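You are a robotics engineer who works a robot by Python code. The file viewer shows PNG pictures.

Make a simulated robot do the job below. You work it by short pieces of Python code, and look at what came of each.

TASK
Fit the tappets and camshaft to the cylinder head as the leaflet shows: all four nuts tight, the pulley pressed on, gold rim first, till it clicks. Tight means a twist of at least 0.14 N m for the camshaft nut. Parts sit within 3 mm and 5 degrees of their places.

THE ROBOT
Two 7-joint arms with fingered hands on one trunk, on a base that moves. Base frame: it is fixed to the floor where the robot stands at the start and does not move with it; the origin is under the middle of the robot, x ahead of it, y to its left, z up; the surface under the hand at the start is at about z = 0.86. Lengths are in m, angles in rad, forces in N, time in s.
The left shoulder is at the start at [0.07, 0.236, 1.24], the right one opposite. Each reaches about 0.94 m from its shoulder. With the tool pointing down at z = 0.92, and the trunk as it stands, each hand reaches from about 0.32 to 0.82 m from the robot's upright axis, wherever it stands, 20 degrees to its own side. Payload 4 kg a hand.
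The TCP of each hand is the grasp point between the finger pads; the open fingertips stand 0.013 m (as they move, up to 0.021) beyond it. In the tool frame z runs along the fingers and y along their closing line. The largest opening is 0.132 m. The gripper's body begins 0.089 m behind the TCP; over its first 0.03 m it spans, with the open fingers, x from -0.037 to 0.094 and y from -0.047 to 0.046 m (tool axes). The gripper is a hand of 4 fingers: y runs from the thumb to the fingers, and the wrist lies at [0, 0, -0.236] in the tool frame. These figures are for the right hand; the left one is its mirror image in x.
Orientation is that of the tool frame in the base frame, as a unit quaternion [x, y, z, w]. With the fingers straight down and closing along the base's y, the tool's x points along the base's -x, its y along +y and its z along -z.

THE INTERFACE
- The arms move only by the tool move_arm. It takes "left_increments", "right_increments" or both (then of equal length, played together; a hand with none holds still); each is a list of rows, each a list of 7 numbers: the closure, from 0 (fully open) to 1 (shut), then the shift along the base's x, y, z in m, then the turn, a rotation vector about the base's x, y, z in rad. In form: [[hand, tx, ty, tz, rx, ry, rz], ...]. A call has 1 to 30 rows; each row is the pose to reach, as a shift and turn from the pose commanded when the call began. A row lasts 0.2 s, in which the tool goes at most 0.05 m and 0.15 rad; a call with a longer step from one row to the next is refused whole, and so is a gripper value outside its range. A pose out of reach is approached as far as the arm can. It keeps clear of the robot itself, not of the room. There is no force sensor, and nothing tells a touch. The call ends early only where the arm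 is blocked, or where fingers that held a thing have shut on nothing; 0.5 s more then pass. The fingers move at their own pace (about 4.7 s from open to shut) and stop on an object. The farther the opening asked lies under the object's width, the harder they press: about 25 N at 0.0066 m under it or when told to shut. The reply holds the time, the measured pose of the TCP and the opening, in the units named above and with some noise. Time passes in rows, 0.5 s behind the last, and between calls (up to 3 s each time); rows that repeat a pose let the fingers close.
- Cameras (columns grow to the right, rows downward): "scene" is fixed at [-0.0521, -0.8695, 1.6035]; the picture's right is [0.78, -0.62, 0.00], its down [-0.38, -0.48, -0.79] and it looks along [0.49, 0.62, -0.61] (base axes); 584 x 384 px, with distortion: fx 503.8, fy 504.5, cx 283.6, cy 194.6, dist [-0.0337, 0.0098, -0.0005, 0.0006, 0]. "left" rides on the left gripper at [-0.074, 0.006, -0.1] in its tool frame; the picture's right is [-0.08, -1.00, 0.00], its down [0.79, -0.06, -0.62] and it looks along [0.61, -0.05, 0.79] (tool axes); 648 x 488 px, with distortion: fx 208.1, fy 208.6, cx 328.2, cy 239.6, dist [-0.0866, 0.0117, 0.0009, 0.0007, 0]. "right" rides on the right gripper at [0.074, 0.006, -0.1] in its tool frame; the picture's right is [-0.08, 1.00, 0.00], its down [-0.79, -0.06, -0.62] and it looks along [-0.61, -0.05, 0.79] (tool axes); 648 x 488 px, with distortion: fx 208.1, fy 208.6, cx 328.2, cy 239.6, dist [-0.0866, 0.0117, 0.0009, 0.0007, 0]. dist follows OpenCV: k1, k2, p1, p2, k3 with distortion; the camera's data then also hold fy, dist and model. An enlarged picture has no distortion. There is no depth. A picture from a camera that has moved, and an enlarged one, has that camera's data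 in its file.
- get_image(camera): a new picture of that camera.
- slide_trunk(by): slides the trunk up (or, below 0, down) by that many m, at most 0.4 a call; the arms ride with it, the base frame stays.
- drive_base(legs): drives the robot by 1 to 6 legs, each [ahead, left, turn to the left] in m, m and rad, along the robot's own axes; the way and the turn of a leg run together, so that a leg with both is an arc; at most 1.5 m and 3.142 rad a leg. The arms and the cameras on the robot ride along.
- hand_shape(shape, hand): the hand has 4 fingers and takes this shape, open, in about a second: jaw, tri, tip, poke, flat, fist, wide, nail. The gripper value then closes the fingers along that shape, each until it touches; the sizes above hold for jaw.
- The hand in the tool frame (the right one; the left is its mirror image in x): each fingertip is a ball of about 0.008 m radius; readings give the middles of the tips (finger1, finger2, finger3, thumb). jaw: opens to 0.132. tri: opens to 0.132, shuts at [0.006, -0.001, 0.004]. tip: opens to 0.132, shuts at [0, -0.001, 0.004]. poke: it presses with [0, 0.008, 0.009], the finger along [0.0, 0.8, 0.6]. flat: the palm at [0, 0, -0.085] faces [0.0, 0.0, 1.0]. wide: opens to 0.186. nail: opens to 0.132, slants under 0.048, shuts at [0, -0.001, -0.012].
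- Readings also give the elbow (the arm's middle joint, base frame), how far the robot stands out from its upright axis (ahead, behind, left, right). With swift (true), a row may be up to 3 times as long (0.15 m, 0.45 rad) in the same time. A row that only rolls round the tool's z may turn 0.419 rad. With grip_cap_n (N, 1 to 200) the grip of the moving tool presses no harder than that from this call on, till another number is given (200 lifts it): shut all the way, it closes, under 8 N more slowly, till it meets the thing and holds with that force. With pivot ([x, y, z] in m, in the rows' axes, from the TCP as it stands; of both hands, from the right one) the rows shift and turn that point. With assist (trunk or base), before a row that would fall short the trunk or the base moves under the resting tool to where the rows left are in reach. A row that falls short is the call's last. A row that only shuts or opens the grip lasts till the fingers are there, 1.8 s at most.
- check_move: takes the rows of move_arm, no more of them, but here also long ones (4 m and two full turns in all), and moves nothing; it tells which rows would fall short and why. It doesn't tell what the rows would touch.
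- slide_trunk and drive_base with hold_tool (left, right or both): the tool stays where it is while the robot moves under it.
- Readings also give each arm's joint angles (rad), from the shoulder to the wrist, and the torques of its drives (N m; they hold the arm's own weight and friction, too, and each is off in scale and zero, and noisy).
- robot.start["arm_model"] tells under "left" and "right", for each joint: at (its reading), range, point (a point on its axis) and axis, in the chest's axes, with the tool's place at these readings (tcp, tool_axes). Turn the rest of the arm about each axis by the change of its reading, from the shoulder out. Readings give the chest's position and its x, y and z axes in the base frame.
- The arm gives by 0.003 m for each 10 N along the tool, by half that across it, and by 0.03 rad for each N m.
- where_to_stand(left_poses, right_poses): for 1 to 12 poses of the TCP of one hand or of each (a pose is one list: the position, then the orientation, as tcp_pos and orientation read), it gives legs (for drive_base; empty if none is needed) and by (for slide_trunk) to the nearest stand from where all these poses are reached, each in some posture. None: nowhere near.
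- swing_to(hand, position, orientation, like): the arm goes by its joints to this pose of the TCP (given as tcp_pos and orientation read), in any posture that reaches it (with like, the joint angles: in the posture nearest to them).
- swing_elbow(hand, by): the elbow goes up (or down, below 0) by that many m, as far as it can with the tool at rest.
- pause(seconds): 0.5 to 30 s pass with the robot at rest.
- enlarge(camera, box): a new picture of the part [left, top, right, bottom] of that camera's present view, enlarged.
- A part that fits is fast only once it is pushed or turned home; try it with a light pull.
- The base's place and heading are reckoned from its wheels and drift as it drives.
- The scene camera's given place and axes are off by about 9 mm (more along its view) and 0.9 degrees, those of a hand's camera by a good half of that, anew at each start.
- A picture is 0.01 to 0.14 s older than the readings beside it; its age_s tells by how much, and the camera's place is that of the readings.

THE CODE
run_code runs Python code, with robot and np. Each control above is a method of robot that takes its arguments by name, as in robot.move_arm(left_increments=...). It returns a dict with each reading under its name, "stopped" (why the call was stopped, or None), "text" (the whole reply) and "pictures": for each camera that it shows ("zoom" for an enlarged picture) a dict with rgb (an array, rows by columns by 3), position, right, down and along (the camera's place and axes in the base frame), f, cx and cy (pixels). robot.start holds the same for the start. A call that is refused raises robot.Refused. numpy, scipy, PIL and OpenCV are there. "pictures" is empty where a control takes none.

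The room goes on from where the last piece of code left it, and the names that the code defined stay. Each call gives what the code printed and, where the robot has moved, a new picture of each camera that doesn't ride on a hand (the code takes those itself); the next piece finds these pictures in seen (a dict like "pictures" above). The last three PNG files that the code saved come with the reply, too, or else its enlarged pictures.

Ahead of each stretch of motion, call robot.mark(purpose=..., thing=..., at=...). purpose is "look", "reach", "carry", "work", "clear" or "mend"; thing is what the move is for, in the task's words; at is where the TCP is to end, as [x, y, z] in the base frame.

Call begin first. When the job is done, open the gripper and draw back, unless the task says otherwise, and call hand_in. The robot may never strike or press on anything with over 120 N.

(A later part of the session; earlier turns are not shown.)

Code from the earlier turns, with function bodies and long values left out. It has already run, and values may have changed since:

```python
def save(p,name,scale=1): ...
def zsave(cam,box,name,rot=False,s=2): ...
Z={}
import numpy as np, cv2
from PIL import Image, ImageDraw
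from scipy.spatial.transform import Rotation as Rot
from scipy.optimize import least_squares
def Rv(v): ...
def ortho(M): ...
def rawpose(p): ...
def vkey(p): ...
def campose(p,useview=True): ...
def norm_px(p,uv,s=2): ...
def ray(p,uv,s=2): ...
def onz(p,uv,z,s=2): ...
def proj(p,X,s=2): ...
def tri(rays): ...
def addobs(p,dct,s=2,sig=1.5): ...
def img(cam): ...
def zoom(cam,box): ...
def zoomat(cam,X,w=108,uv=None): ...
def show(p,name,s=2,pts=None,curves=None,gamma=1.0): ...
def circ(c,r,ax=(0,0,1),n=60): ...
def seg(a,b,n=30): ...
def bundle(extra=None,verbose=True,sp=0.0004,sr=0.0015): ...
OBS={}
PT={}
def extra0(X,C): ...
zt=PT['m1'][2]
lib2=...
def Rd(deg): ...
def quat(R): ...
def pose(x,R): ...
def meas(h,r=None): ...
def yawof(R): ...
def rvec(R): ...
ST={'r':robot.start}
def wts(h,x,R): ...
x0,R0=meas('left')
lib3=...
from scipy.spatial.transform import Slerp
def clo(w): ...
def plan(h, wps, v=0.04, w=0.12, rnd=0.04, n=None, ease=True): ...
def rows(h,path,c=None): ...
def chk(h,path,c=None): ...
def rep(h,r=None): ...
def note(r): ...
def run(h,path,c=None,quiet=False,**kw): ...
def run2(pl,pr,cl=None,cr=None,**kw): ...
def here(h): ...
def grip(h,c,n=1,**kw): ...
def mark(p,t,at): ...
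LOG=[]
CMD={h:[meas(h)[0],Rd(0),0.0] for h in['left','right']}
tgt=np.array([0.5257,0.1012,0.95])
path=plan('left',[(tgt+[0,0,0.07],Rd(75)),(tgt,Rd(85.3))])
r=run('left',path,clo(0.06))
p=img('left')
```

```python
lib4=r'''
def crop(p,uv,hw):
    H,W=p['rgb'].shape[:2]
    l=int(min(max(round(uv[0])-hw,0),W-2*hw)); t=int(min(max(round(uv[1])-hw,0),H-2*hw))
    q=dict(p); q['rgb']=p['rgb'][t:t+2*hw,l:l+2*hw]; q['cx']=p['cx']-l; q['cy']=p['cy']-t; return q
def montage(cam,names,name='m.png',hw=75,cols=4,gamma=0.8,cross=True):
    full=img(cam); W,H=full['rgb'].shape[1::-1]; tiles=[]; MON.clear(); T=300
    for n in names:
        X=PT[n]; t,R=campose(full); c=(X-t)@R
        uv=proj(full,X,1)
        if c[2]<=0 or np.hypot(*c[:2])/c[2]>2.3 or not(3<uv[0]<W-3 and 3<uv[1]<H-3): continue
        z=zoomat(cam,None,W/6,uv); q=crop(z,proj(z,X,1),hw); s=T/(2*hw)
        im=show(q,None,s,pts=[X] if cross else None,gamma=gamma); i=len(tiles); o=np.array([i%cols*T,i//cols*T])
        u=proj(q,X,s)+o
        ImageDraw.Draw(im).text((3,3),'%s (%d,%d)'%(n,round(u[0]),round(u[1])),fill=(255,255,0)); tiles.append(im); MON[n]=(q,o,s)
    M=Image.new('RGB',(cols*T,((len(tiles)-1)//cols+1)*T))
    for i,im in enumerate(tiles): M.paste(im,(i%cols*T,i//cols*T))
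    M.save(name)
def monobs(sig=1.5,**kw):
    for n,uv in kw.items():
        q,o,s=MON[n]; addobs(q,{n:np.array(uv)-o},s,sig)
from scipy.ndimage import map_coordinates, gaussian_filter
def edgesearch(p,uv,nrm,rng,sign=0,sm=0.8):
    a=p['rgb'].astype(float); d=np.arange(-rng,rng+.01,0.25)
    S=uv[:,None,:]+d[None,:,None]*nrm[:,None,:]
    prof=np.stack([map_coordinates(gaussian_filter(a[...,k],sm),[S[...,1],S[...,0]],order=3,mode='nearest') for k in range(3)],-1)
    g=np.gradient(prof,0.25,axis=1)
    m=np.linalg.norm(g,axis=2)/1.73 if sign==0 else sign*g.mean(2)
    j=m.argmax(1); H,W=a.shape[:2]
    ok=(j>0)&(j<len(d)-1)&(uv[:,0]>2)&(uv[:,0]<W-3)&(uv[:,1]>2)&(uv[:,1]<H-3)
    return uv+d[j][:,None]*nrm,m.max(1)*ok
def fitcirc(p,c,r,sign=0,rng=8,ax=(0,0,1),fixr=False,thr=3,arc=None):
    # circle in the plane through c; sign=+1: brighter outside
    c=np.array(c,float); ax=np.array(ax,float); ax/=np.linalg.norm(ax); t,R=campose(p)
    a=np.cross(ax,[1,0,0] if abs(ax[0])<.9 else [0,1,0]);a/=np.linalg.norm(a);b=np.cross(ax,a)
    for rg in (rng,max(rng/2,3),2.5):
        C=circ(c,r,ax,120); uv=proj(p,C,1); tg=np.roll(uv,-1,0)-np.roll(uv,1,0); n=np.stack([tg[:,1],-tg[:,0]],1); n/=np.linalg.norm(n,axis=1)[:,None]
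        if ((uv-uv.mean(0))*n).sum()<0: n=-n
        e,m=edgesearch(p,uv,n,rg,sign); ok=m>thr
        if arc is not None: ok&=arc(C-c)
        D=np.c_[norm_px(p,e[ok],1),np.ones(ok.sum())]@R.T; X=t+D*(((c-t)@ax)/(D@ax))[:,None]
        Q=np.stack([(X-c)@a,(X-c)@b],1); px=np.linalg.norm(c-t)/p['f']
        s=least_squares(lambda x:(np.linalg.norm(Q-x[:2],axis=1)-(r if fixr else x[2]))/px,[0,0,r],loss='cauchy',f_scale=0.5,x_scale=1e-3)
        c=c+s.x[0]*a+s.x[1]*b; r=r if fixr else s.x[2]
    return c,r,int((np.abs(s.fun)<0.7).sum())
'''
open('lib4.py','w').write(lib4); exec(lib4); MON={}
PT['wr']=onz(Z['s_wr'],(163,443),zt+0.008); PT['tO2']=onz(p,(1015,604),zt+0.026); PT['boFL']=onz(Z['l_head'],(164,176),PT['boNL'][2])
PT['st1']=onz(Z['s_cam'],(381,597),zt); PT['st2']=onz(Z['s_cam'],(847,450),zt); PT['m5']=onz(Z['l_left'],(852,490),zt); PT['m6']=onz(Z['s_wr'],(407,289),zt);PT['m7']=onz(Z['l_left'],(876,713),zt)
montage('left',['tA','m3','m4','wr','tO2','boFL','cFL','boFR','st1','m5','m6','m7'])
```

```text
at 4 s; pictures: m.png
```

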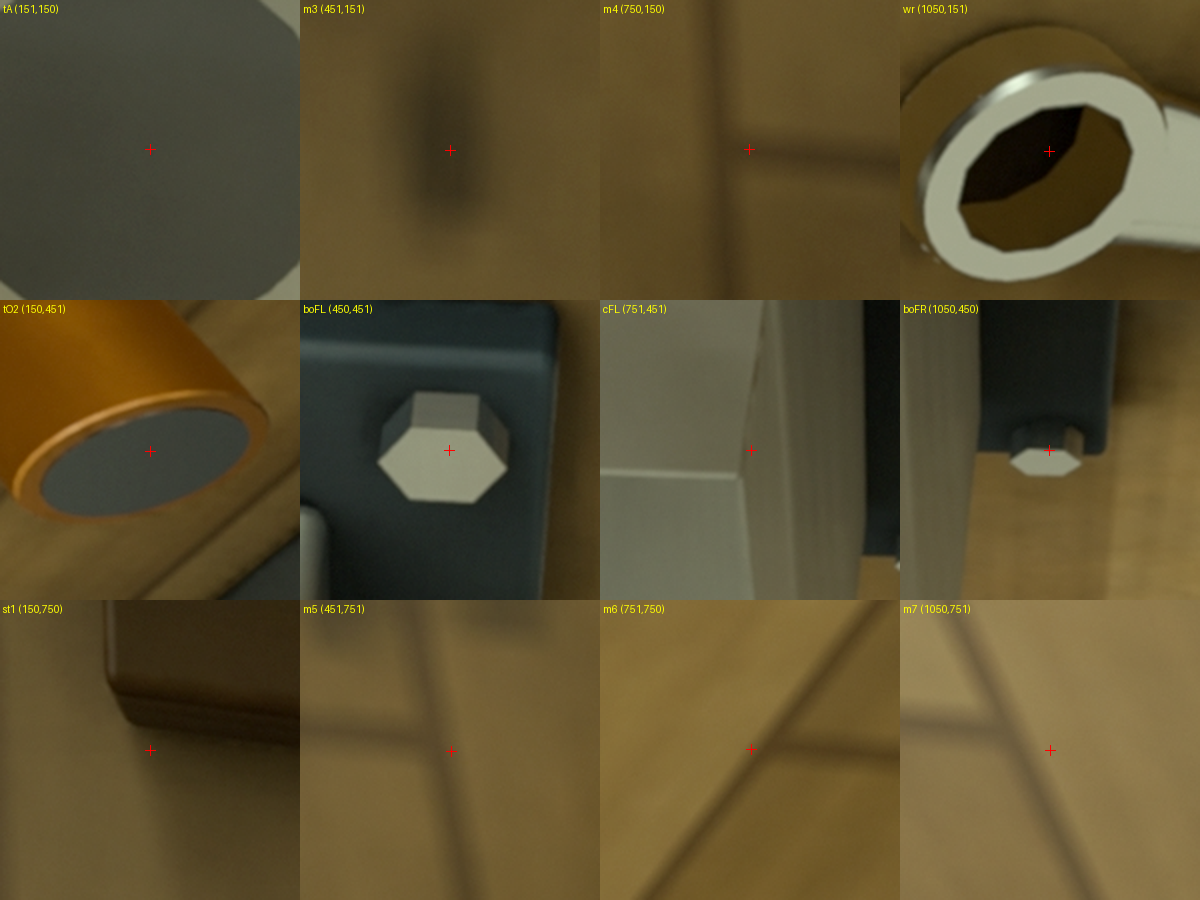

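```python
monobs(sig=2,wr=(1047,178),tO2=(145,461),boFL=(443,465),cFL=(740,477),boFR=(1045,462))
monobs(sig=6,m3=(447,152),m4=(724,148),m5=(433,739),m6=(762,746),m7=(1013,734))
addobs(Z['l_left'],dict(m5=(852,490),m7=(876,713)),sig=3); addobs(Z['s_wr'],dict(m6=(407,289)),sig=3)
addobs(Z['r_far'],dict(wr=(510,304),capLr=(1122,478),pul=(925,640)),sig=2); addobs(Z['r_far'],dict(m6=(388,522)),sig=4)
addobs(Z['s_pul'],dict(capLl=(212,278),capLr=(350,350),pul=(587,268)),sig=2)
def obscirc(p,name,r,sign,rng=10,sig=1.0,c=None):
    c,r,n=fitcirc(p,PT[name] if c is None else c,r,sign,rng); print(name,c,'dia',round(2000*r,2),n)
    addobs(p,{name:proj(p,c,2)},2,sig); return c,r
z=zoomat('left',PT['tA']); c,r_=obscirc(z,'tA',0.0145,1,25)
show(z,'a.png',1,curves=[circ(c,r_),circ(c,.0175),circ(c-[0,0,.026],.0175)])
obscirc(Z['l_left'],'tA',0.0145,1,4);obscirc(Z['l_left'],'tO1',0.0125,1,3);obscirc(Z['s_cam'],'tA',0.0145,1,3);obscirc(Z['r_head'],'tA',0.0145,1,3)
GR=[['cNL','cNR','cFR','cFL'],['boNL','boNR','boFR','boFL'],['sNL','sNR','sFL','sFR'],['n1','n2','n3','n4'],['m%d'%i for i in range(1,12)],['b1','b2','b3','b4'],['capRf','capRn','capLl','capLr'],['tA','tB']]
def extra0(X,C):
    r=[]
    for grp in GR:
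        g=[X[n][2] for n in grp if n in X]
        if len(g)>1: r+=list((np.array(g)-np.mean(g))/0.00015)
    return r
V=bundle(extra0,verbose=['t','c','m1','pul'])
for k,v in V.items(): print(k[:4],v*1000)
```

```text
tA [0.5247 0.1007 0.8832] dia 29.73 110
tA [0.5253 0.1014 0.8832] dia 29.02 120
tO1 [0.3014 0.0278 0.8826] dia 24.93 120
tA [0.525  0.1006 0.8832] dia 29.49 120
tA [0.5255 0.1013 0.8832] dia 29.23 120
rms 0.35 bad []
scene [ -2.   -3.7  -1.8   4.9 -14.9  -8.6] +- [3.6 3.  4.5 1.7 2.8 2.6]
left [ 1.9 -3.   1.7  3.7  4.7 -1.8] +- [1.  2.1 2.5 1.8 2.8 2.9]
right [ 6.9 -0.9 -6.4  2.8 -2.1  1.9] +- [2.  2.3 3.  2.6 2.6 3. ]
cFL [ 0.4866 -0.047   0.9604] [0.8 0.8 3.2]
cFR [ 0.4662 -0.2954  0.9604] [1.3 1.3 3.2]
cNL [ 0.3679 -0.0374  0.9604] [0.9 0.8 3.2]
cNR [ 0.3469 -0.2863  0.9604] [1.4 1.4 3.2]
capLr [0.72   0.3235 0.8801] [1.9 2.3 3.4]
capRf [ 0.3583 -0.3674  0.8801] [1.7 1.6 3.4]
capRn [ 0.3028 -0.3609  0.8801] [1.7 1.7 3.4]
m1 [ 0.4384 -0.4786  0.8606] [1.9 2.  3.4]
pul [0.7935 0.32   0.8821] [3.5 5.3 4.2]
tA [0.5241 0.1009 0.8861] [0.8 0.7 3.3]
tO1 [0.3021 0.0279 0.8858] [1.  0.9 3.4]
('left', np.float64(0.5264), np.float64(0.1776), np.float64(1.0508)) [-0.0265 -0.0278 -0.1559  0.1802  0.058   0.2426]
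('left', np.float64(0.558), np.float64(-0.0161), np.float64(1.2662)) [ 0.0535 -0.0469  0.1238 -0.2033 -0.0546  0.0145]
('right', np.float64(0.3615), np.float64(-0.4946), np.float64(1.2652)) [-0.0254  0.0665  0.0202 -0.016   0.172  -0.1697]
at 4 s; pictures: a.png
```

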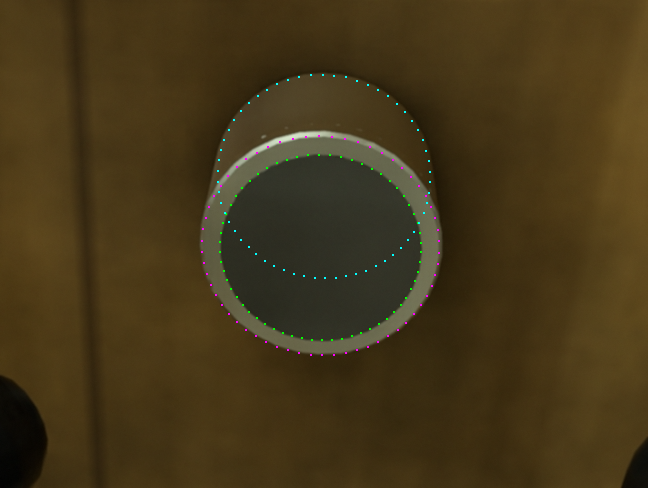

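```python
R=Rd(85.3)
tgt=PT['tA']+[0,0,-0.0075]-R@np.array([0,-0.0012,0.0055])-np.array([0.0006,0.0008,0])
path=plan('left',[(tgt,R)],v=0.02)
r=run('left',path,clo(0.046))
z=zoomat('left',PT['tA'],220); c,r_=obscirc(z,'tA',0.0145,1,15); show(z,'a.png',1,curves=[circ(c,r_),circ(c,.0175),circ(c-[0,0,.0255],.0175)])
x,Rm=meas('left'); print(Rm.T@(c-x))
def tipsw(h,r=None):
    r=r or ST['r']; x,Rm=meas(h,r); return x+np.array(r[h+'_fingertips'])@Rm.T
def ballc(p,X,r=0.008):
    t,_=campose(p); return circ(X,r,X-t,40)
T=tipsw('left'); show(z,'a.png',2,curves=[circ(c,r_),circ(c,.0175),circ(c-[0,0,.0255],.0175),ballc(z,T[1]),ballc(z,T[3])],gamma=0.7)
```

```text
TEXT: ["left joints allow a turn about the tool's z of: [2.793, -3.316]"]
left t 6.8 tcp [0.5217 0.1015 0.8845] err mm [-0.6  1.3  0.4] rot mrad [2. 4. 1.] yaw 85.4 w 0.0457 stop None
   q [ 1.859  0.351 -2.119  1.735 -1.091  0.195 -0.293] tau [20.08  0.16  7.91 -1.94 -0.16  0.06 -0.14] chest 1.2398
   tips [[-0.0232, 0.1028, -0.0122], [-0.0001, 0.032, 0.0068], [0.0231, 0.1015, -0.0115], [0.0, -0.0318, 0.0029]]
tA [0.5241 0.1009 0.8861] dia 29.0 0
[ 0.0004 -0.0025 -0.0016]
at 7 s; pictures: scene, a.png
```

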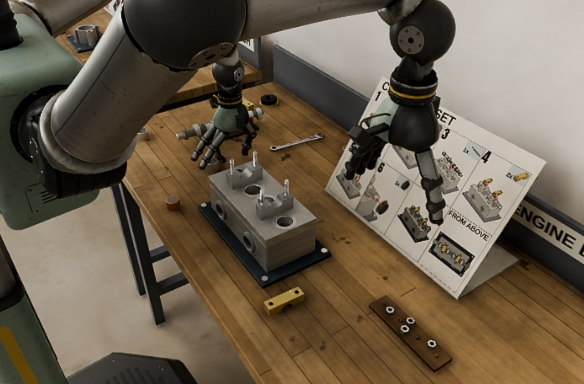

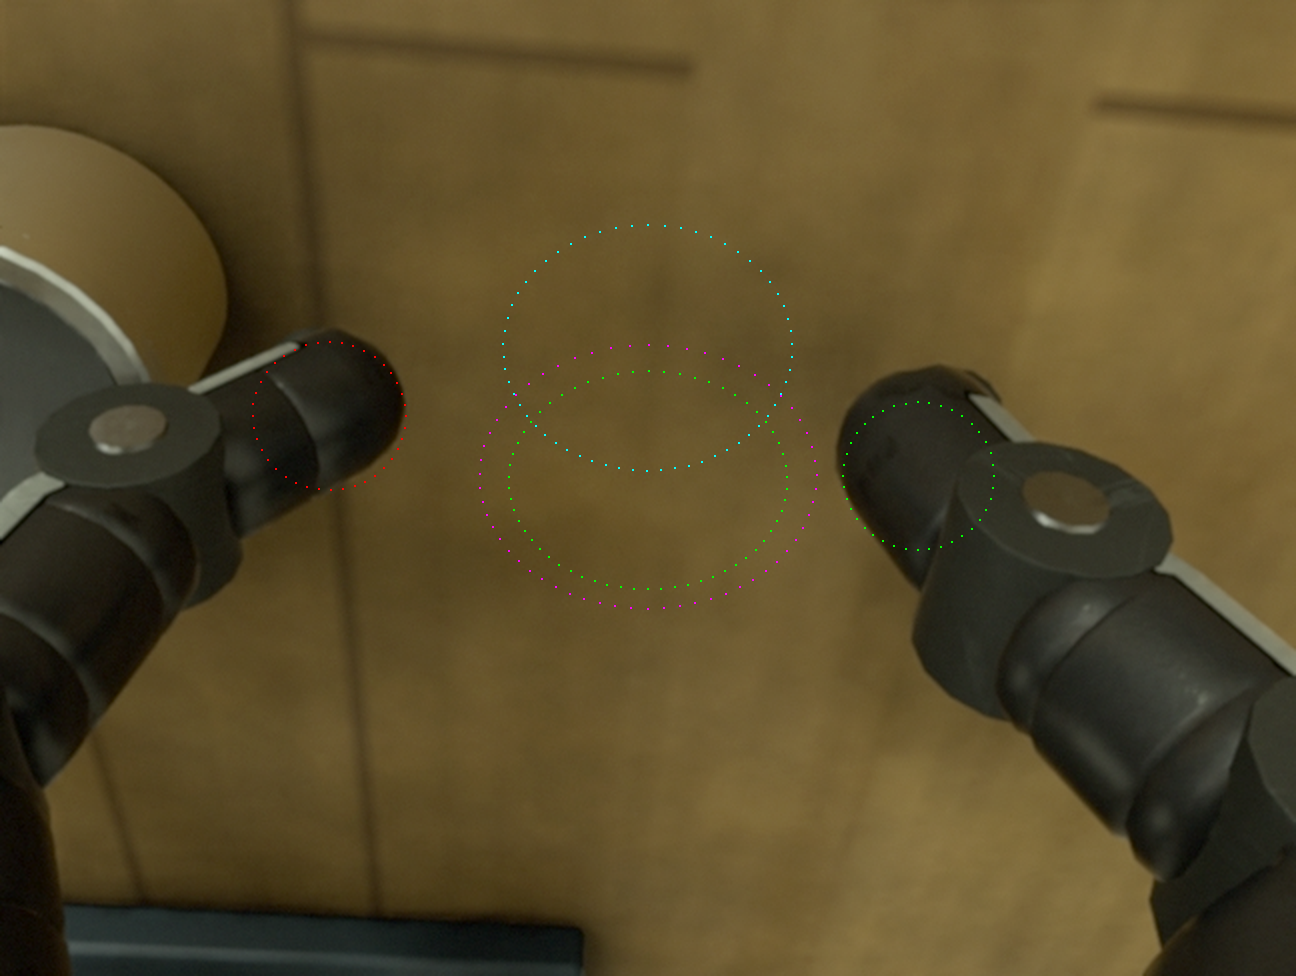

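```python
del OBS[(vkey(z),'tA')]
p=img('left'); show(p,'a.png',1.5)
c0=onz(z,(-10,420),0.886); print(c0)
z=zoomat('left',c0,200); c,r_,n=fitcirc(z,c0,0.0145,1,20,fixr=True); print(c,n)
show(z,'b.png',1,curves=[circ(c,r_),circ(c,.0175),circ(c-[0,0,.0255],.0175)],gamma=0.7)
montage('left',['m3','m4','wr','tO2','boFL','cFL','boFR','m5','m6','m7'])
```

```text
[0.4584 0.1094 0.886 ]
[0.4575 0.1122 0.886 ] 70
at 7 s; pictures: a.png, b.png, m.png
```

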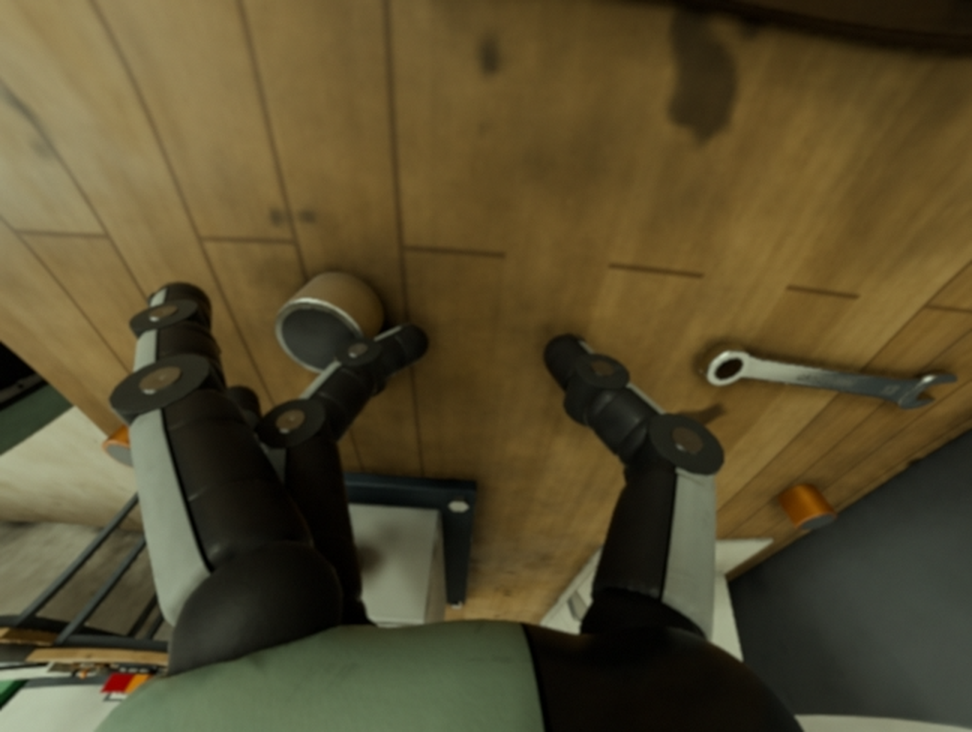

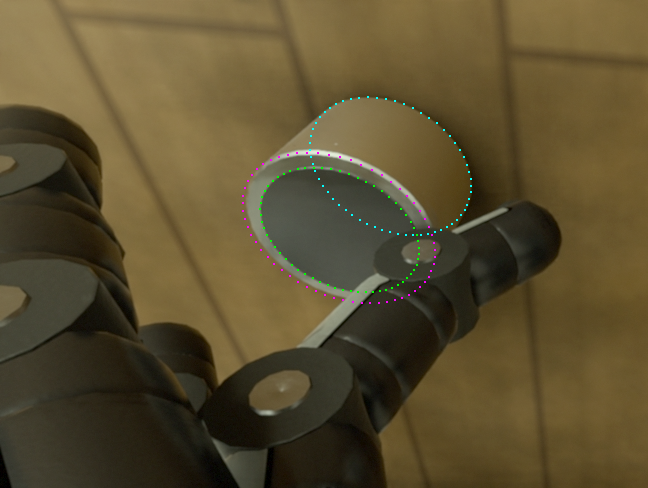

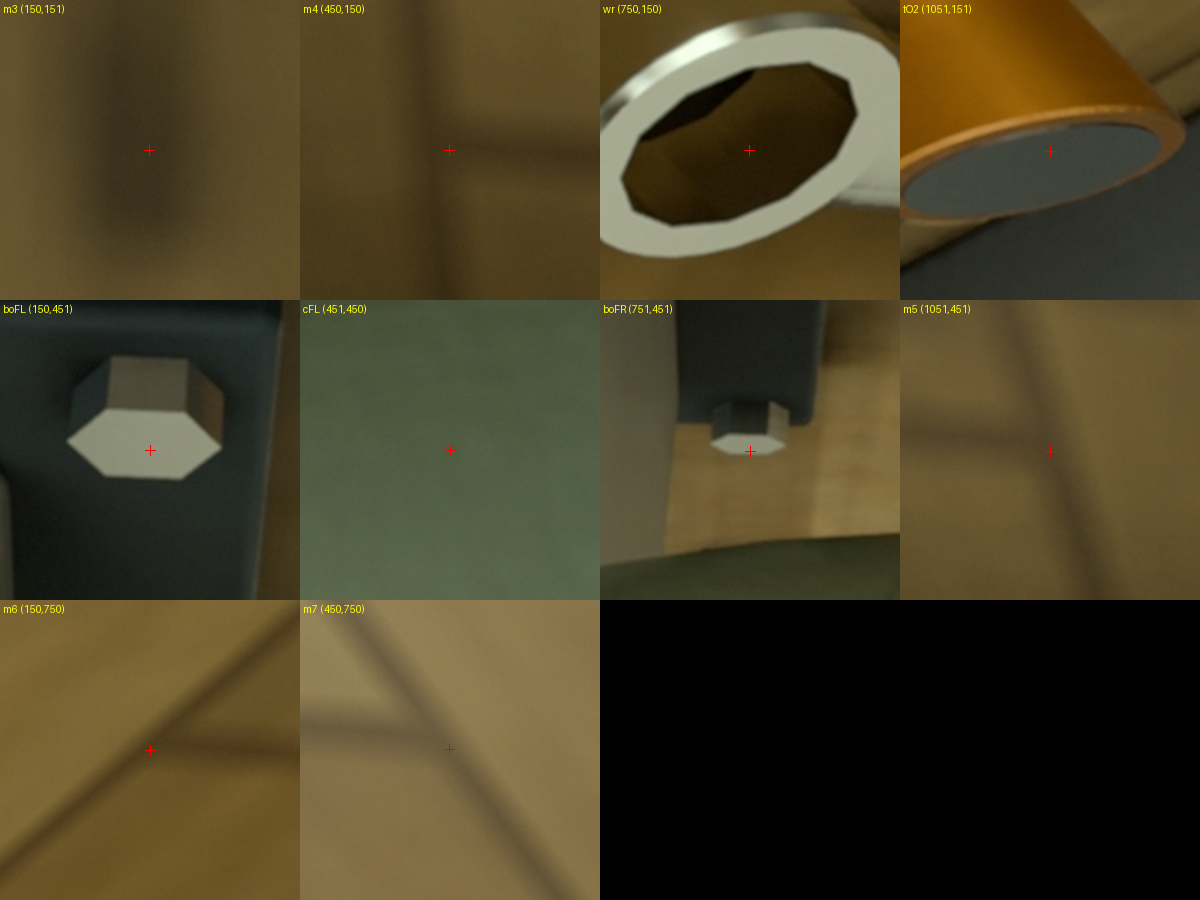

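```python
monobs(sig=2,wr=(741,144),tO2=(1034,169),boFL=(145,444),boFR=(748,444))
monobs(sig=8,m4=(434,150),m5=(1041,442),m6=(150,745),m7=(438,740))
V=bundle(extra0,verbose=['t','cFL','m1'])
c,r_,n=fitcirc(z,[c[0],c[1],PT['tA'][2]],0.0147,1,6,fixr=True); print(c,n); tA2=c
R=Rd(85.3)
tgt=c+[0,0,-0.0075]-R@np.array([0,-0.0005,0.0055])-np.array([0.0,0.001,0])
mark('mend','steel tappet',tgt)
x0=CMD['left'][0]
path=plan('left',[(x0+[0.002,0,0.035],R),(tgt+[0,0,0.035],R),(tgt,R)],v=0.016,rnd=0.012)
n=len(path); print(n)
r=run('left',path,clo(0.05))
def lookt(h,c,rin=0.0147,rout=0.0175,w=220,s=1):
    z=zoomat(h,c,w); c,r_,n=fitcirc(z,c,rin,1,14); x,Rm=meas(h); T=tipsw(h)
    print('centre',c,'dia',round(2000*r_,2),n,'in tool',Rm.T@(c-x))
    show(z,'a.png',s,curves=[circ(c,r_),circ(c,rout),circ(c-[0,0,.0255],rout),ballc(z,T[1],.0085),ballc(z,T[3],.0095)],gamma=0.7); return c,z
c,z=lookt('left',c)
```

```text
rms 0.34 bad []
scene [ -1.9  -3.6  -2.2   4.9 -15.1  -8.4] +- [3.6 2.9 3.9 1.6 2.8 2.6]
left [ 2.  -2.9  1.6  3.   4.4 -2. ] +- [0.9 2.1 2.5 1.5 2.7 2.8]
right [ 6.6 -1.  -6.5  3.1 -2.   2. ] +- [1.6 2.3 3.  2.6 2.6 3. ]
cFL [ 0.4864 -0.0471  0.9605] [0.7 0.7 3.2]
m1 [ 0.4381 -0.4788  0.8606] [1.9 1.6 3.3]
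tA [0.5239 0.1009 0.8861] [0.7 0.6 3.2]
tO1 [0.3018 0.0279 0.8859] [1.  0.8 3.3]
tO2 [ 0.7805 -0.0561  0.8871] [2.3 2.2 3.4]
[0.4578 0.1118 0.8861] 63
10
TEXT: ["left joints allow a turn about the tool's z of: [2.967, -3.142]"]
left t 9.1 tcp [0.4564 0.1126 0.885 ] err mm [-0.9  1.8  0.9] rot mrad [1. 1. 1.] yaw 85.4 w 0.0496 stop None
   q [ 1.883  0.438 -2.1    1.993 -1.105  0.101 -0.145] tau [17.51 -1.54  7.94 -0.91 -0.12 -0.06  0.02] chest 1.2388
   tips [[-0.0232, 0.1028, -0.0122], [-0.0001, 0.0328, 0.0056], [0.0231, 0.1015, -0.0115], [0.0001, -0.0337, 0.0026]]
centre [0.4576 0.1125 0.8861] dia 28.83 110 in tool [-0.     -0.0012 -0.0011]
at 9 s; pictures: scene, a.png
```

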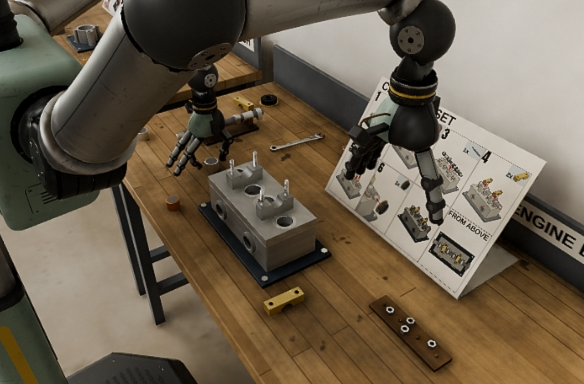

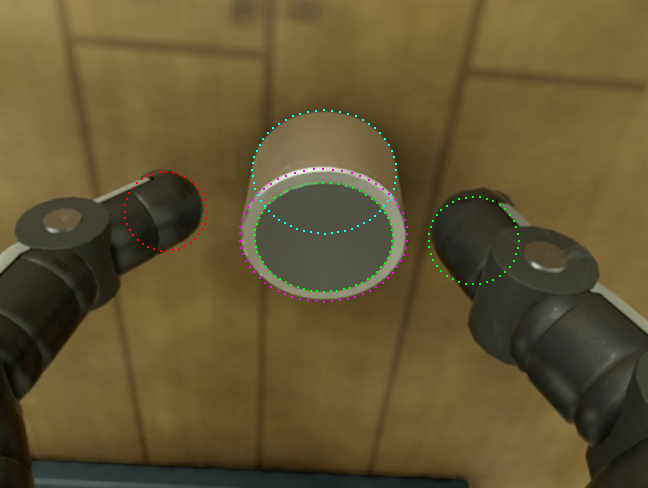

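```python
x0=CMD['left'][0]+[0.0006,0,-0.002]
mark('reach','steel tappet',x0)
r=run('left',[(x0,R),(x0,R)],[clo(0.044),1.0],grip_cap_n=12)
c,z=lookt('left',c)
```

```text
TEXT: ["left joints allow a turn about the tool's z of: [2.967, -3.142]"]
left t 11.0 tcp [0.4574 0.1119 0.8815] err mm [-0.5  1.1 -0.6] rot mrad [1. 1. 1.] yaw 85.4 w 0.0314 stop None
   q [ 1.876  0.436 -2.103  1.99  -1.101  0.096 -0.15 ] tau [18.19 -0.63  7.91 -1.1  -0.09 -0.01 -0.04] chest 1.2388
   tips [[-0.0236, 0.0937, -0.0035], [0.0002, 0.0222, 0.0051], [0.0223, 0.0929, -0.0045], [-0.0006, -0.0247, 0.0026]]
centre [0.4575 0.1127 0.8861] dia 28.82 104 in tool [-0.0008 -0.0001 -0.0046]
at 11 s; pictures: scene, a.png
```

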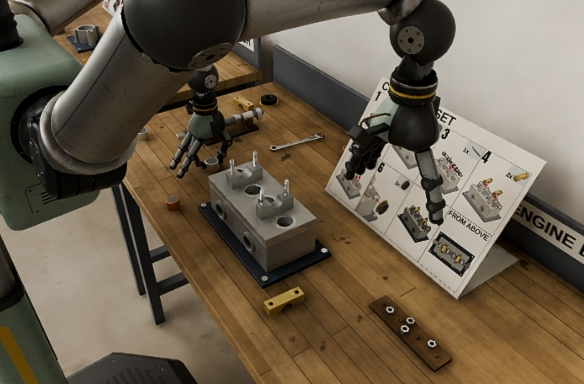

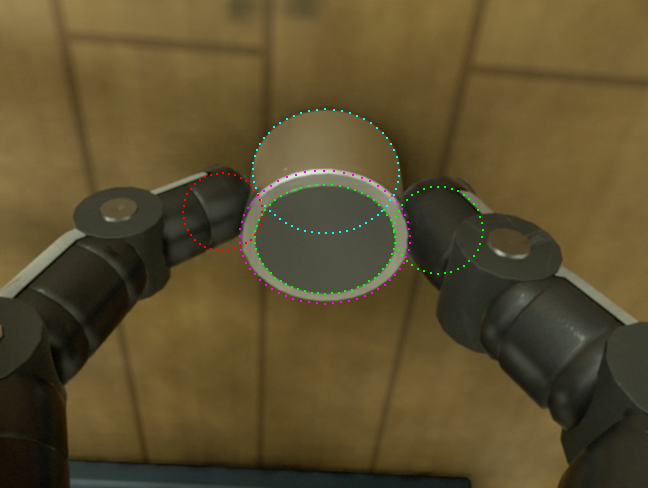

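```python
zh=PT['cFL'][2]
def headframe():
    c=np.mean([PT[n] for n in ['cFL','cFR','cNL','cNR']],0); d=PT['cFL']+PT['cNL']-PT['cFR']-PT['cNR']
    a=np.arctan2(-d[0],d[1]); return c,Rv([0,0,a]),np.degrees(a)
Hc,HR,Ha=headframe(); print(Hc,Ha)
toH=lambda X:(np.array(X)-Hc)@HR
frH=lambda X:np.array(X)@HR.T+Hc
for n in ['sFL','sFR','sNL','sNR','boFL','boFR','boNL','boNR','cFL','cNR']: print(n,toH(PT[n]))
for v,uv,r0 in [('l_head',(277,588),.0165),('l_head',(744,661),.0185),('s_head',(685,416),.0165),('s_head',(524,256),.0185),('r_head',(472,590),.0165),('r_head',(868,595),.0185)]:
    p=Z[v]; c0=onz(p,uv,zh)
    a=fitcirc(p,c0,r0,1,4); b=fitcirc(p,a[0],r0+0.0075,-1,4,thr=1)
    print(v,toH(a[0]),round(a[1]*2000,1),a[2],toH(b[0]),round(b[1]*2000,1),b[2])
print('ped',[toH(tri([ray(Z['s_head'],a),ray(Z[v],b)])[0]) for a,v,b in [((566,352),'r_head',(725,437)),((729,288),'r_head',(556,747)),((729,288),'l_head',(1059,609)),((572,141),'l_head',(549,528)),((416,196),'r_head',(1196,441)),((386,166),'l_head',(342,795))]])
zA=z; cA=c
```

```text
[ 0.4167 -0.1666  0.9604] -4.762904313414692
sFL [0.0278 0.0624 0.0659]
sFR [ 0.028  -0.0616  0.0659]
sNL [-0.0283  0.062   0.0659]
sNR [-0.028  -0.061   0.0659]
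boFL [ 0.0727  0.1379 -0.0851]
boFR [ 0.0729 -0.1373 -0.0851]
boNL [-0.0731  0.1379 -0.0851]
boNR [-0.0727 -0.1378 -0.0851]
cFL [0.0596 0.1249 0.    ]
cNR [-0.0598 -0.1253 -0.    ]
l_head [0.0003 0.0986 0.    ] 31.8 96 [-0.0006  0.098   0.    ] 48.0 107
l_head [ 0.0002 -0.0251  0.    ] 35.5 93 [-0.0005 -0.0263  0.    ] 51.8 105
s_head [-0.0007 -0.0985  0.    ] 31.2 107 [ 0.0001 -0.0974  0.    ] 47.5 110
s_head [-0.0009  0.0252  0.    ] 34.9 92 [-0.      0.0265  0.    ] 51.5 73
r_head [-0.0002 -0.0989  0.    ] 31.4 107 [-0.0002 -0.0975  0.    ] 47.5 85
r_head [-0.0002  0.0249  0.    ] 35.2 119 [-0.0002  0.0265  0.    ] 51.7 76
ped [array([-0.0381, -0.0746,  0.0325]), array([ 0.037 , -0.0725,  0.0307]), array([ 0.0375, -0.0721,  0.0303]), array([0.0373, 0.049 , 0.0306]), array([-0.0378,  0.0466,  0.0322]), array([-0.0373,  0.0749,  0.0308])]
at 11 s; pictures: none, as the robot has not moved
```

```python
for n,y in zip(['b1','b2','b3','b4'],[.098,.026,-.026,-.098]): PT[n]=frH([0,y,0])
R=Rd(85.3); x0=CMD['left'][0]
tgt=PT['b3']+[0.0004,-0.001,0.062]
mark('carry','steel tappet',PT['b3']+[0,0,0.014])
path=plan('left',[(x0+[0,-0.005,0.10],R),(np.array([0.44,0.0,1.085]),R),(np.r_[tgt[:2],1.085],R),(tgt,R)],v=0.035,rnd=0.04)
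print(len(path),chk('left',path))
r=run('left',path)
p=img('left'); show(p,'a.png',1.5)
montage('left',['cFL','cFR','cNL','cNR','sFL','sNL','sFR','sNR','boFL','boNL','tO2','n1'])
```

```text
16 every row is in reach
TEXT: ["left joints allow a turn about the tool's z of: [0.349, -2.967]"]
left t 14.8 tcp [ 0.4126 -0.1951  1.0227] err mm [-2.3 -1.6  0.3] rot mrad [1. 1. 1.] yaw 85.4 w 0.0314 stop None
   q [ 2.101 -0.34  -1.822  1.405 -1.216  0.56   0.133] tau [16.28  7.66  7.36 -4.12 -0.08 -0.03 -0.12] chest 1.2397
   tips [[-0.0228, 0.0864, -0.0006], [0.0002, 0.0222, 0.0051], [0.0231, 0.0868, 0.0003], [-0.0006, -0.0247, 0.0026]]
at 15 s; pictures: scene, a.png, m.png
```

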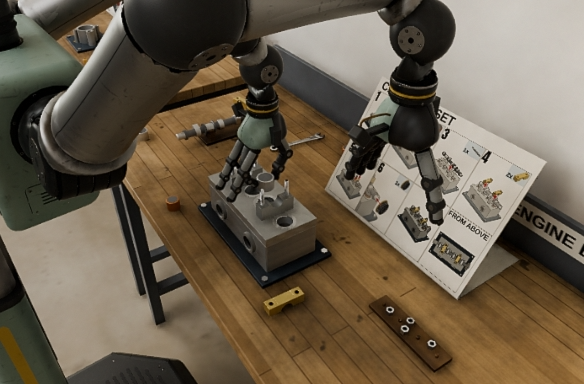

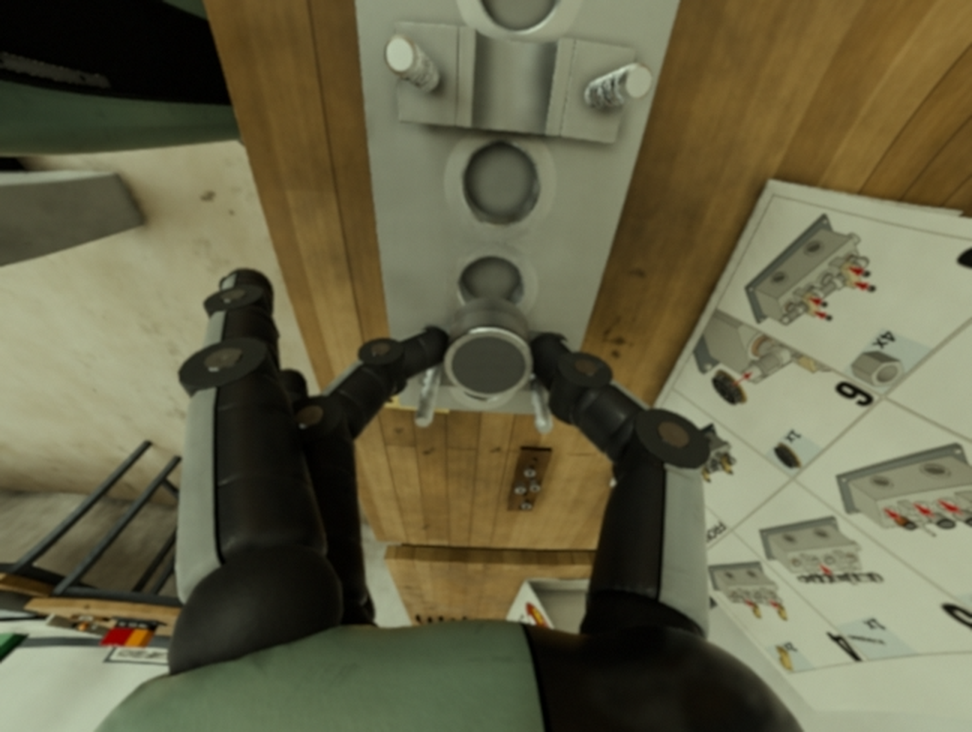

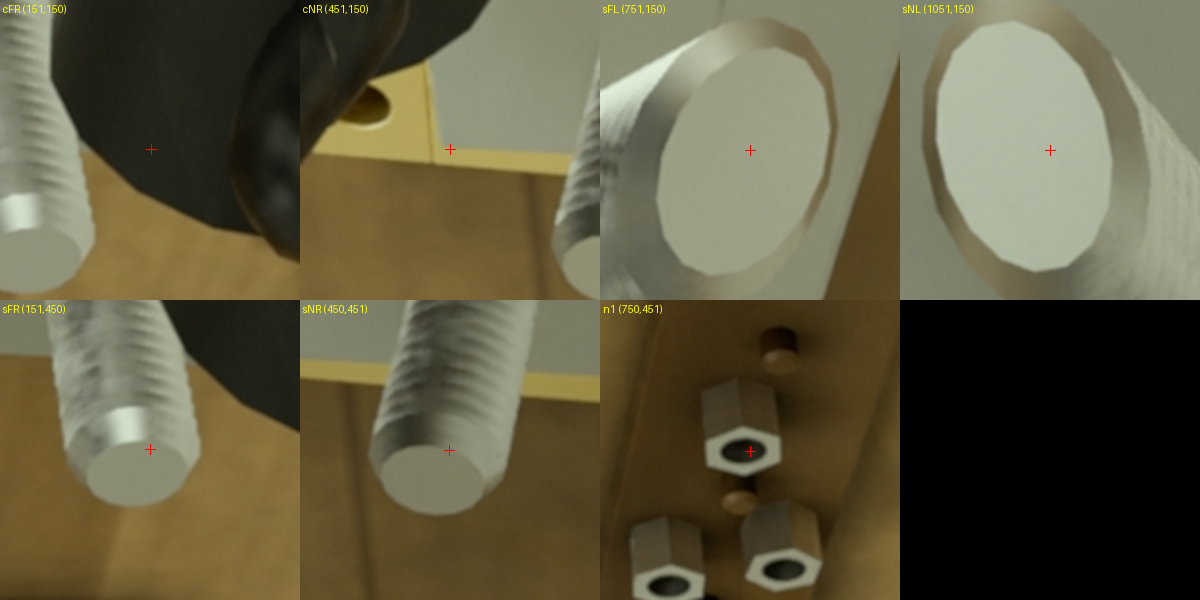

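```python
for (k,n),o in OBS.items():
    if n in('sFL','sFR','sNL','sNR'): o['sig']*=2.5
for key in [k for k in OBS if k[1] in('b2','b4')]: del OBS[key]
monobs(sig=3,sFL=(743,160),sNL=(1025,146)); monobs(sig=2,sFR=(136,474),sNR=(432,480),n1=(743,451),cNR=(443,148))
MON['n2']=MON['n3']=MON['n1']; monobs(sig=2,n2=(784,569),n3=(669,586))
for v,n,r0 in [('l_head','b1',.024),('l_head','b3',.026),('s_head','b4',.024),('s_head','b2',.026),('r_head','b4',.024),('r_head','b2',.026)]:
    c,r_,k=fitcirc(Z[v],PT[n],r0,-1,4,thr=1); addobs(Z[v],{n:proj(Z[v],c,2)},2,1.5)
z2=zoomat('left',(PT['b2']+PT['b3'])/2,200)
cs=[]
for n in ['b2','b3']:
    c,r_,k=fitcirc(z2,PT[n],.026,-1,6,thr=0.5); print(n,toH(c),r_,k); cs.append(circ(c,r_))
    if k>50: addobs(z2,{n:proj(z2,c,2)},2,1.5)
HM=dict(sFL=(.028,.062),sFR=(.028,-.062),sNL=(-.028,.062),sNR=(-.028,-.062),b1=(0,.098),b2=(0,.026),b3=(0,-.026),b4=(0,-.098),boFL=(.073,.138),boFR=(.073,-.138),boNL=(-.073,.138),boNR=(-.073,-.138),cFL=(.0597,.1249),cFR=(.0597,-.1249),cNL=(-.0597,.1249),cNR=(-.0597,-.1249))
def fithead(X):
    ns=[n for n in HM if n in X]; A=np.array([HM[n] for n in ns]); B=np.array([X[n][:2] for n in ns])
    a,b=A-A.mean(0),B-B.mean(0); th=np.arctan2((a[:,0]*b[:,1]-a[:,1]*b[:,0]).sum(),(a*b).sum()); Q=Rv([0,0,th])[:2,:2]
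    return B.mean(0)-Q@A.mean(0),th,(b-a@Q.T)
def extra1(X,C): return extra0(X,C)+list(fithead(X)[2].ravel()/0.00012)
def rebundle(verbose=False):
    global Hc,HR,Ha
    V=bundle(extra1,verbose=verbose,sp=0.0006,sr=0.0015)
    c,th,_=fithead(PT); Hc=np.r_[c,PT['cFL'][2]]; HR=Rv([0,0,th]); Ha=np.degrees(th); print('head',Hc,Ha,'ring z',PT['b2'][2]-Hc[2],'stud',PT['sFL'][2]-Hc[2],'table',PT['m1'][2]); return V
V=rebundle()
for k,v in V.items(): print(k[0],np.array(k[1:4]),(v*1000).round(1))
# held tappet
tA_,RA_=campose(zA); cam_c=RA_.T@(cA-tA_); cam_ax=RA_.T@[0,0,1]
z=zoomat('left',meas('left')[0]-[0,0,0.015],160); t_,R_=campose(z); c=t_+R_@cam_c; ax=R_@cam_ax
c2,r_,k=fitcirc(z,c,0.0145,1,8,ax=ax); print('held',toH(c),toH(c2),r_,k,ax)
show(z,'a.png',1.5,curves=[circ(c2,r_),circ(c2-ax*.0255,.0175),circ(PT['b3'],.026),circ(PT['b3'],.018)],gamma=0.8)
pl=zoom('left',[530,270,648,420]); Image.fromarray(pl['rgb']).rotate(180).save('b.png')
```

```text
b2 [-0.0009  0.0259  0.    ] 0.0260639777723663 68
b3 [-0.0008 -0.0266  0.    ] 0.02597484949036303 48
rms 0.36 bad []
scene [ -2.8  -4.1  -4.2   4.  -14.3  -6.6] +- [2.5 2.8 2.4 1.4 2.  1.8]
left [ 2.3 -3.2  1.8  2.   3.6 -1. ] +- [0.7 2.  2.5 1.2 1.7 1.9]
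right [ 5.9 -1.1 -7.1  4.4 -3.   3.1] +- [1.  2.1 2.7 2.3 2.1 2.2]
head [ 0.4162 -0.1667  0.9601] -4.813340513856091 ring z 0.0005557270457524632 stud 0.0669179081754615 table 0.8601691706940066
left [ 0.4122 -0.1194  1.1242] [ 0.2  0.  -0.4 -0.6 -0.1  0.6]
left [0.5217 0.1766 0.9852] [ 0.2 -0.2 -0.  -0.6  0.1 -0.2]
left [0.5264 0.1776 1.0508] [-0.4  0.1 -0.3  0.9  0.   0.1]
left [ 0.558  -0.0161  1.2662] [ 0.1 -0.1  0.7 -0.1 -0.5 -0.3]
right [ 0.3615 -0.4946  1.2652] [-0.1  0.1  0.  -0.   0.3 -0.3]
held [-0.0007 -0.0281  0.0667] [-0.0007 -0.0278  0.0667] 0.014387732079560967 99 [-0.0012  0.0003  1.    ]
at 15 s; pictures: a.png, b.png
```

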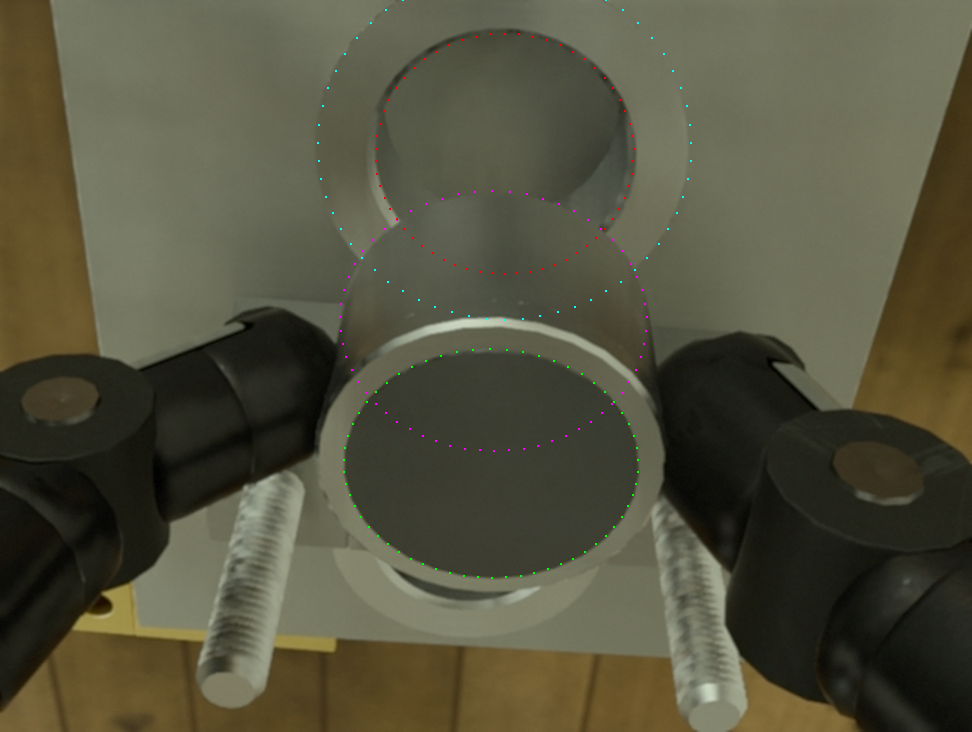

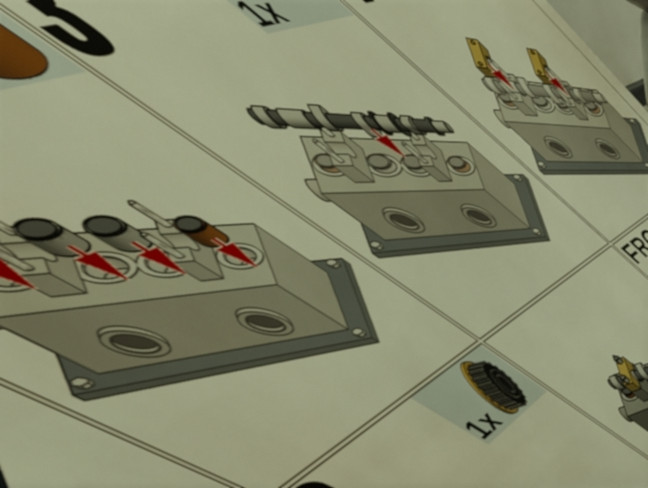

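```python
def shift(h,d,v=0.012,c=None,R=None,**kw):
    return run(h,plan(h,[(CMD[h][0]+np.array(d),CMD[h][1] if R is None else R)],v=v),c,**kw)
cam_c=R_.T@(c2-t_)
r=shift('left',frH([0,-0.026,0.030])-c2)
def heldvs(h,cam_c,cam_ax,b,rin,rout,w=150,s=1.5,others=()):
    t_,R_=campose(img(h)); c=t_+R_@cam_c; ax=R_@cam_ax
    z=zoomat(h,c-[0,0,0.02],w)
    c2,r_,k=fitcirc(z,c,rin,1,8,ax=ax); 
    tow=np.r_[(t_-c)[:2],0]; tow/=np.linalg.norm(tow)
    cb,rb,kb=fitcirc(z,PT[b],rout+.0085,0,9,thr=0.5,fixr=True,arc=lambda d:d@tow>0.004)
    print('held',toH(c2),'dia',round(2000*r_,1),k,'moved in hand',((c2-c)*1000).round(1),'| ring',toH(cb),kb,'| off mm',((toH(c2)-toH(cb))*1000).round(2))
    show(z,'a.png',s,curves=[circ(c2,r_,ax),circ(c2-ax*.0255,rout,ax),circ(cb,rb),circ(cb,rout+.0005)],gamma=0.8)
    return c2,cb,z
c2,cb,z=heldvs('left',cam_c,cam_ax,'b3',.0145,.0175)
zs=zoomat('scene',c2,97); show(zs,'b.png',1.5,curves=[circ(c2,.0175),circ(c2-[0,0,.0255],.0175),circ(cb,.026)])
```

```text
TEXT: ["left joints allow a turn about the tool's z of: [0.349, -2.967]"]
left t 16.3 tcp [ 0.4152 -0.1915  0.9849] err mm [-0.5  0.3 -0.8] rot mrad [1. 1. 1.] yaw 85.4 w 0.0314 stop None
   q [ 2.032 -0.349 -1.866  1.414 -1.182  0.496  0.145] tau [16.38  6.86  7.41 -4.2  -0.02 -0.05 -0.03] chest 1.2397
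   tips [[-0.0228, 0.0864, -0.0006], [0.0002, 0.0222, 0.0051], [0.0231, 0.0868, 0.0003], [-0.0006, -0.0247, 0.0026]]
held [ 0.0021 -0.0252  0.0306] dia 28.8 100 moved in hand [-0.  0. -0.] | ring [-0.0001 -0.0261  0.0003] 37 | off mm [ 2.1   0.82 30.3 ]
at 16 s; pictures: scene, a.png, b.png
```

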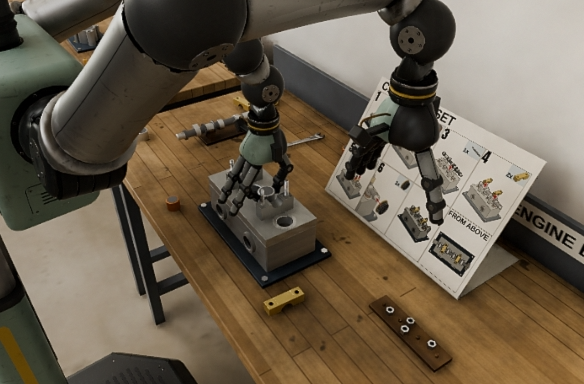

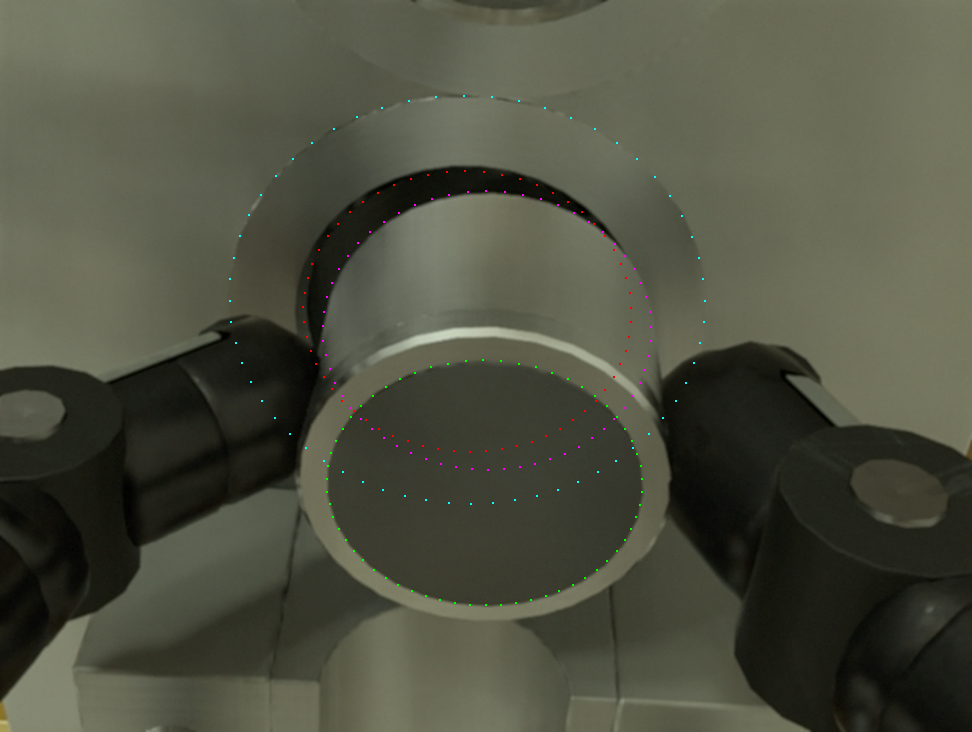

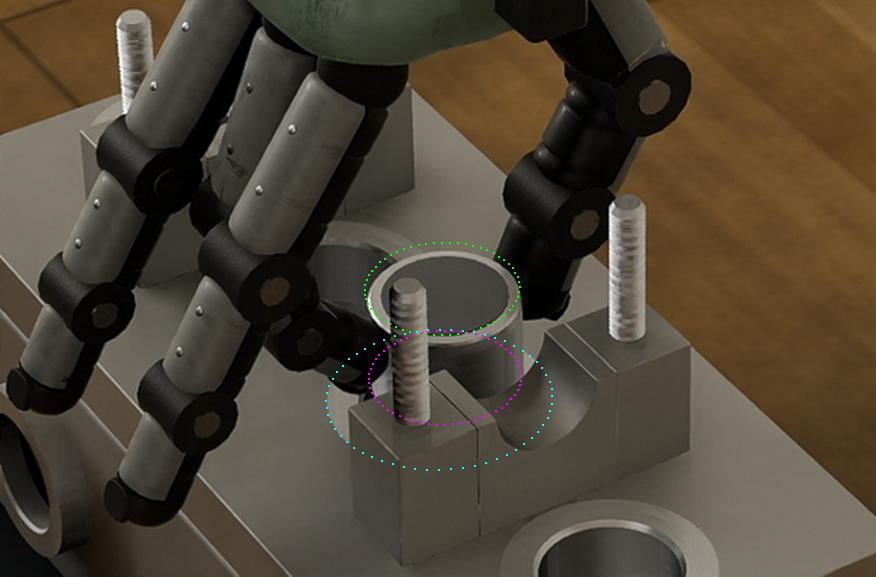

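```python
cs,rs,k=fitcirc(zs,c2+[0,-.0012,-.0016],.0146,1,4); print(toH(cs),rs,k)
X,e=tri([ray(zs,proj(zs,cs)),ray(z,proj(z,c2))]); print(toH(X),e)
print(fitcirc(z,X,.0146,1,4)[1]*2000,fitcirc(zs,X,.0146,1,4)[1]*2000)
for n,uv in [('sNR',(407,286)),('sFR',(626,201)),('sNL',(133,16))]: print(n,proj(zs,PT[n],1.5),uv)
print(PT['tA'],PT['tO1'],PT['tO2'])
```

```text
[ 0.0024 -0.0258  0.029 ] 0.0147032891606814 75
[ 0.0021 -0.0262  0.0294] [0.0, 0.0]
29.178254142479794 29.395704053379788
sNR [406.2634 285.2998] (407, 286)
sFR [626.4914 201.7106] (626, 201)
sNL [132.446   15.6888] (133, 16)
[0.524  0.1009 0.8856] [0.3014 0.0281 0.8858] [ 0.781  -0.0571  0.8865]
at 16 s; pictures: none, as the robot has not moved
```

```python
cam_c=campose(z)[1].T@(X-campose(z)[0])
x0=CMD['left'][0]; d=HR@np.array([-0.0019,0.0002,0])
r=run('left',[(x0+d+[0,0,-dz],R) for dz in (0.001,0.003,0.006,0.009,0.0105)])
c2,cb,z=heldvs('left',cam_c,cam_ax,'b3',.01465,.0175)
```

```text
TEXT: ["left joints allow a turn about the tool's z of: [0.524, -2.967]"]
left t 17.6 tcp [ 0.4133 -0.1909  0.9799] err mm [-0.6  0.5  4.7] rot mrad [1. 1. 1.] yaw 85.4 w 0.0314 stop None
   q [ 2.018 -0.347 -1.869  1.424 -1.173  0.475  0.155] tau [13.24  5.62  5.12 -2.55 -0.74  0.26  0.  ] chest 1.2398
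   tips [[-0.0228, 0.0864, -0.0006], [0.0002, 0.0222, 0.0051], [0.0231, 0.0868, 0.0003], [-0.0006, -0.0247, 0.0026]]
held [-0.0008 -0.0273  0.0219] dia 30.0 51 moved in hand [-0.1 -0.1  0. ] | ring [-0.0008 -0.0266  0.0003] 45 | off mm [-0.01 -0.76 21.56]
at 18 s; pictures: scene, a.png
```

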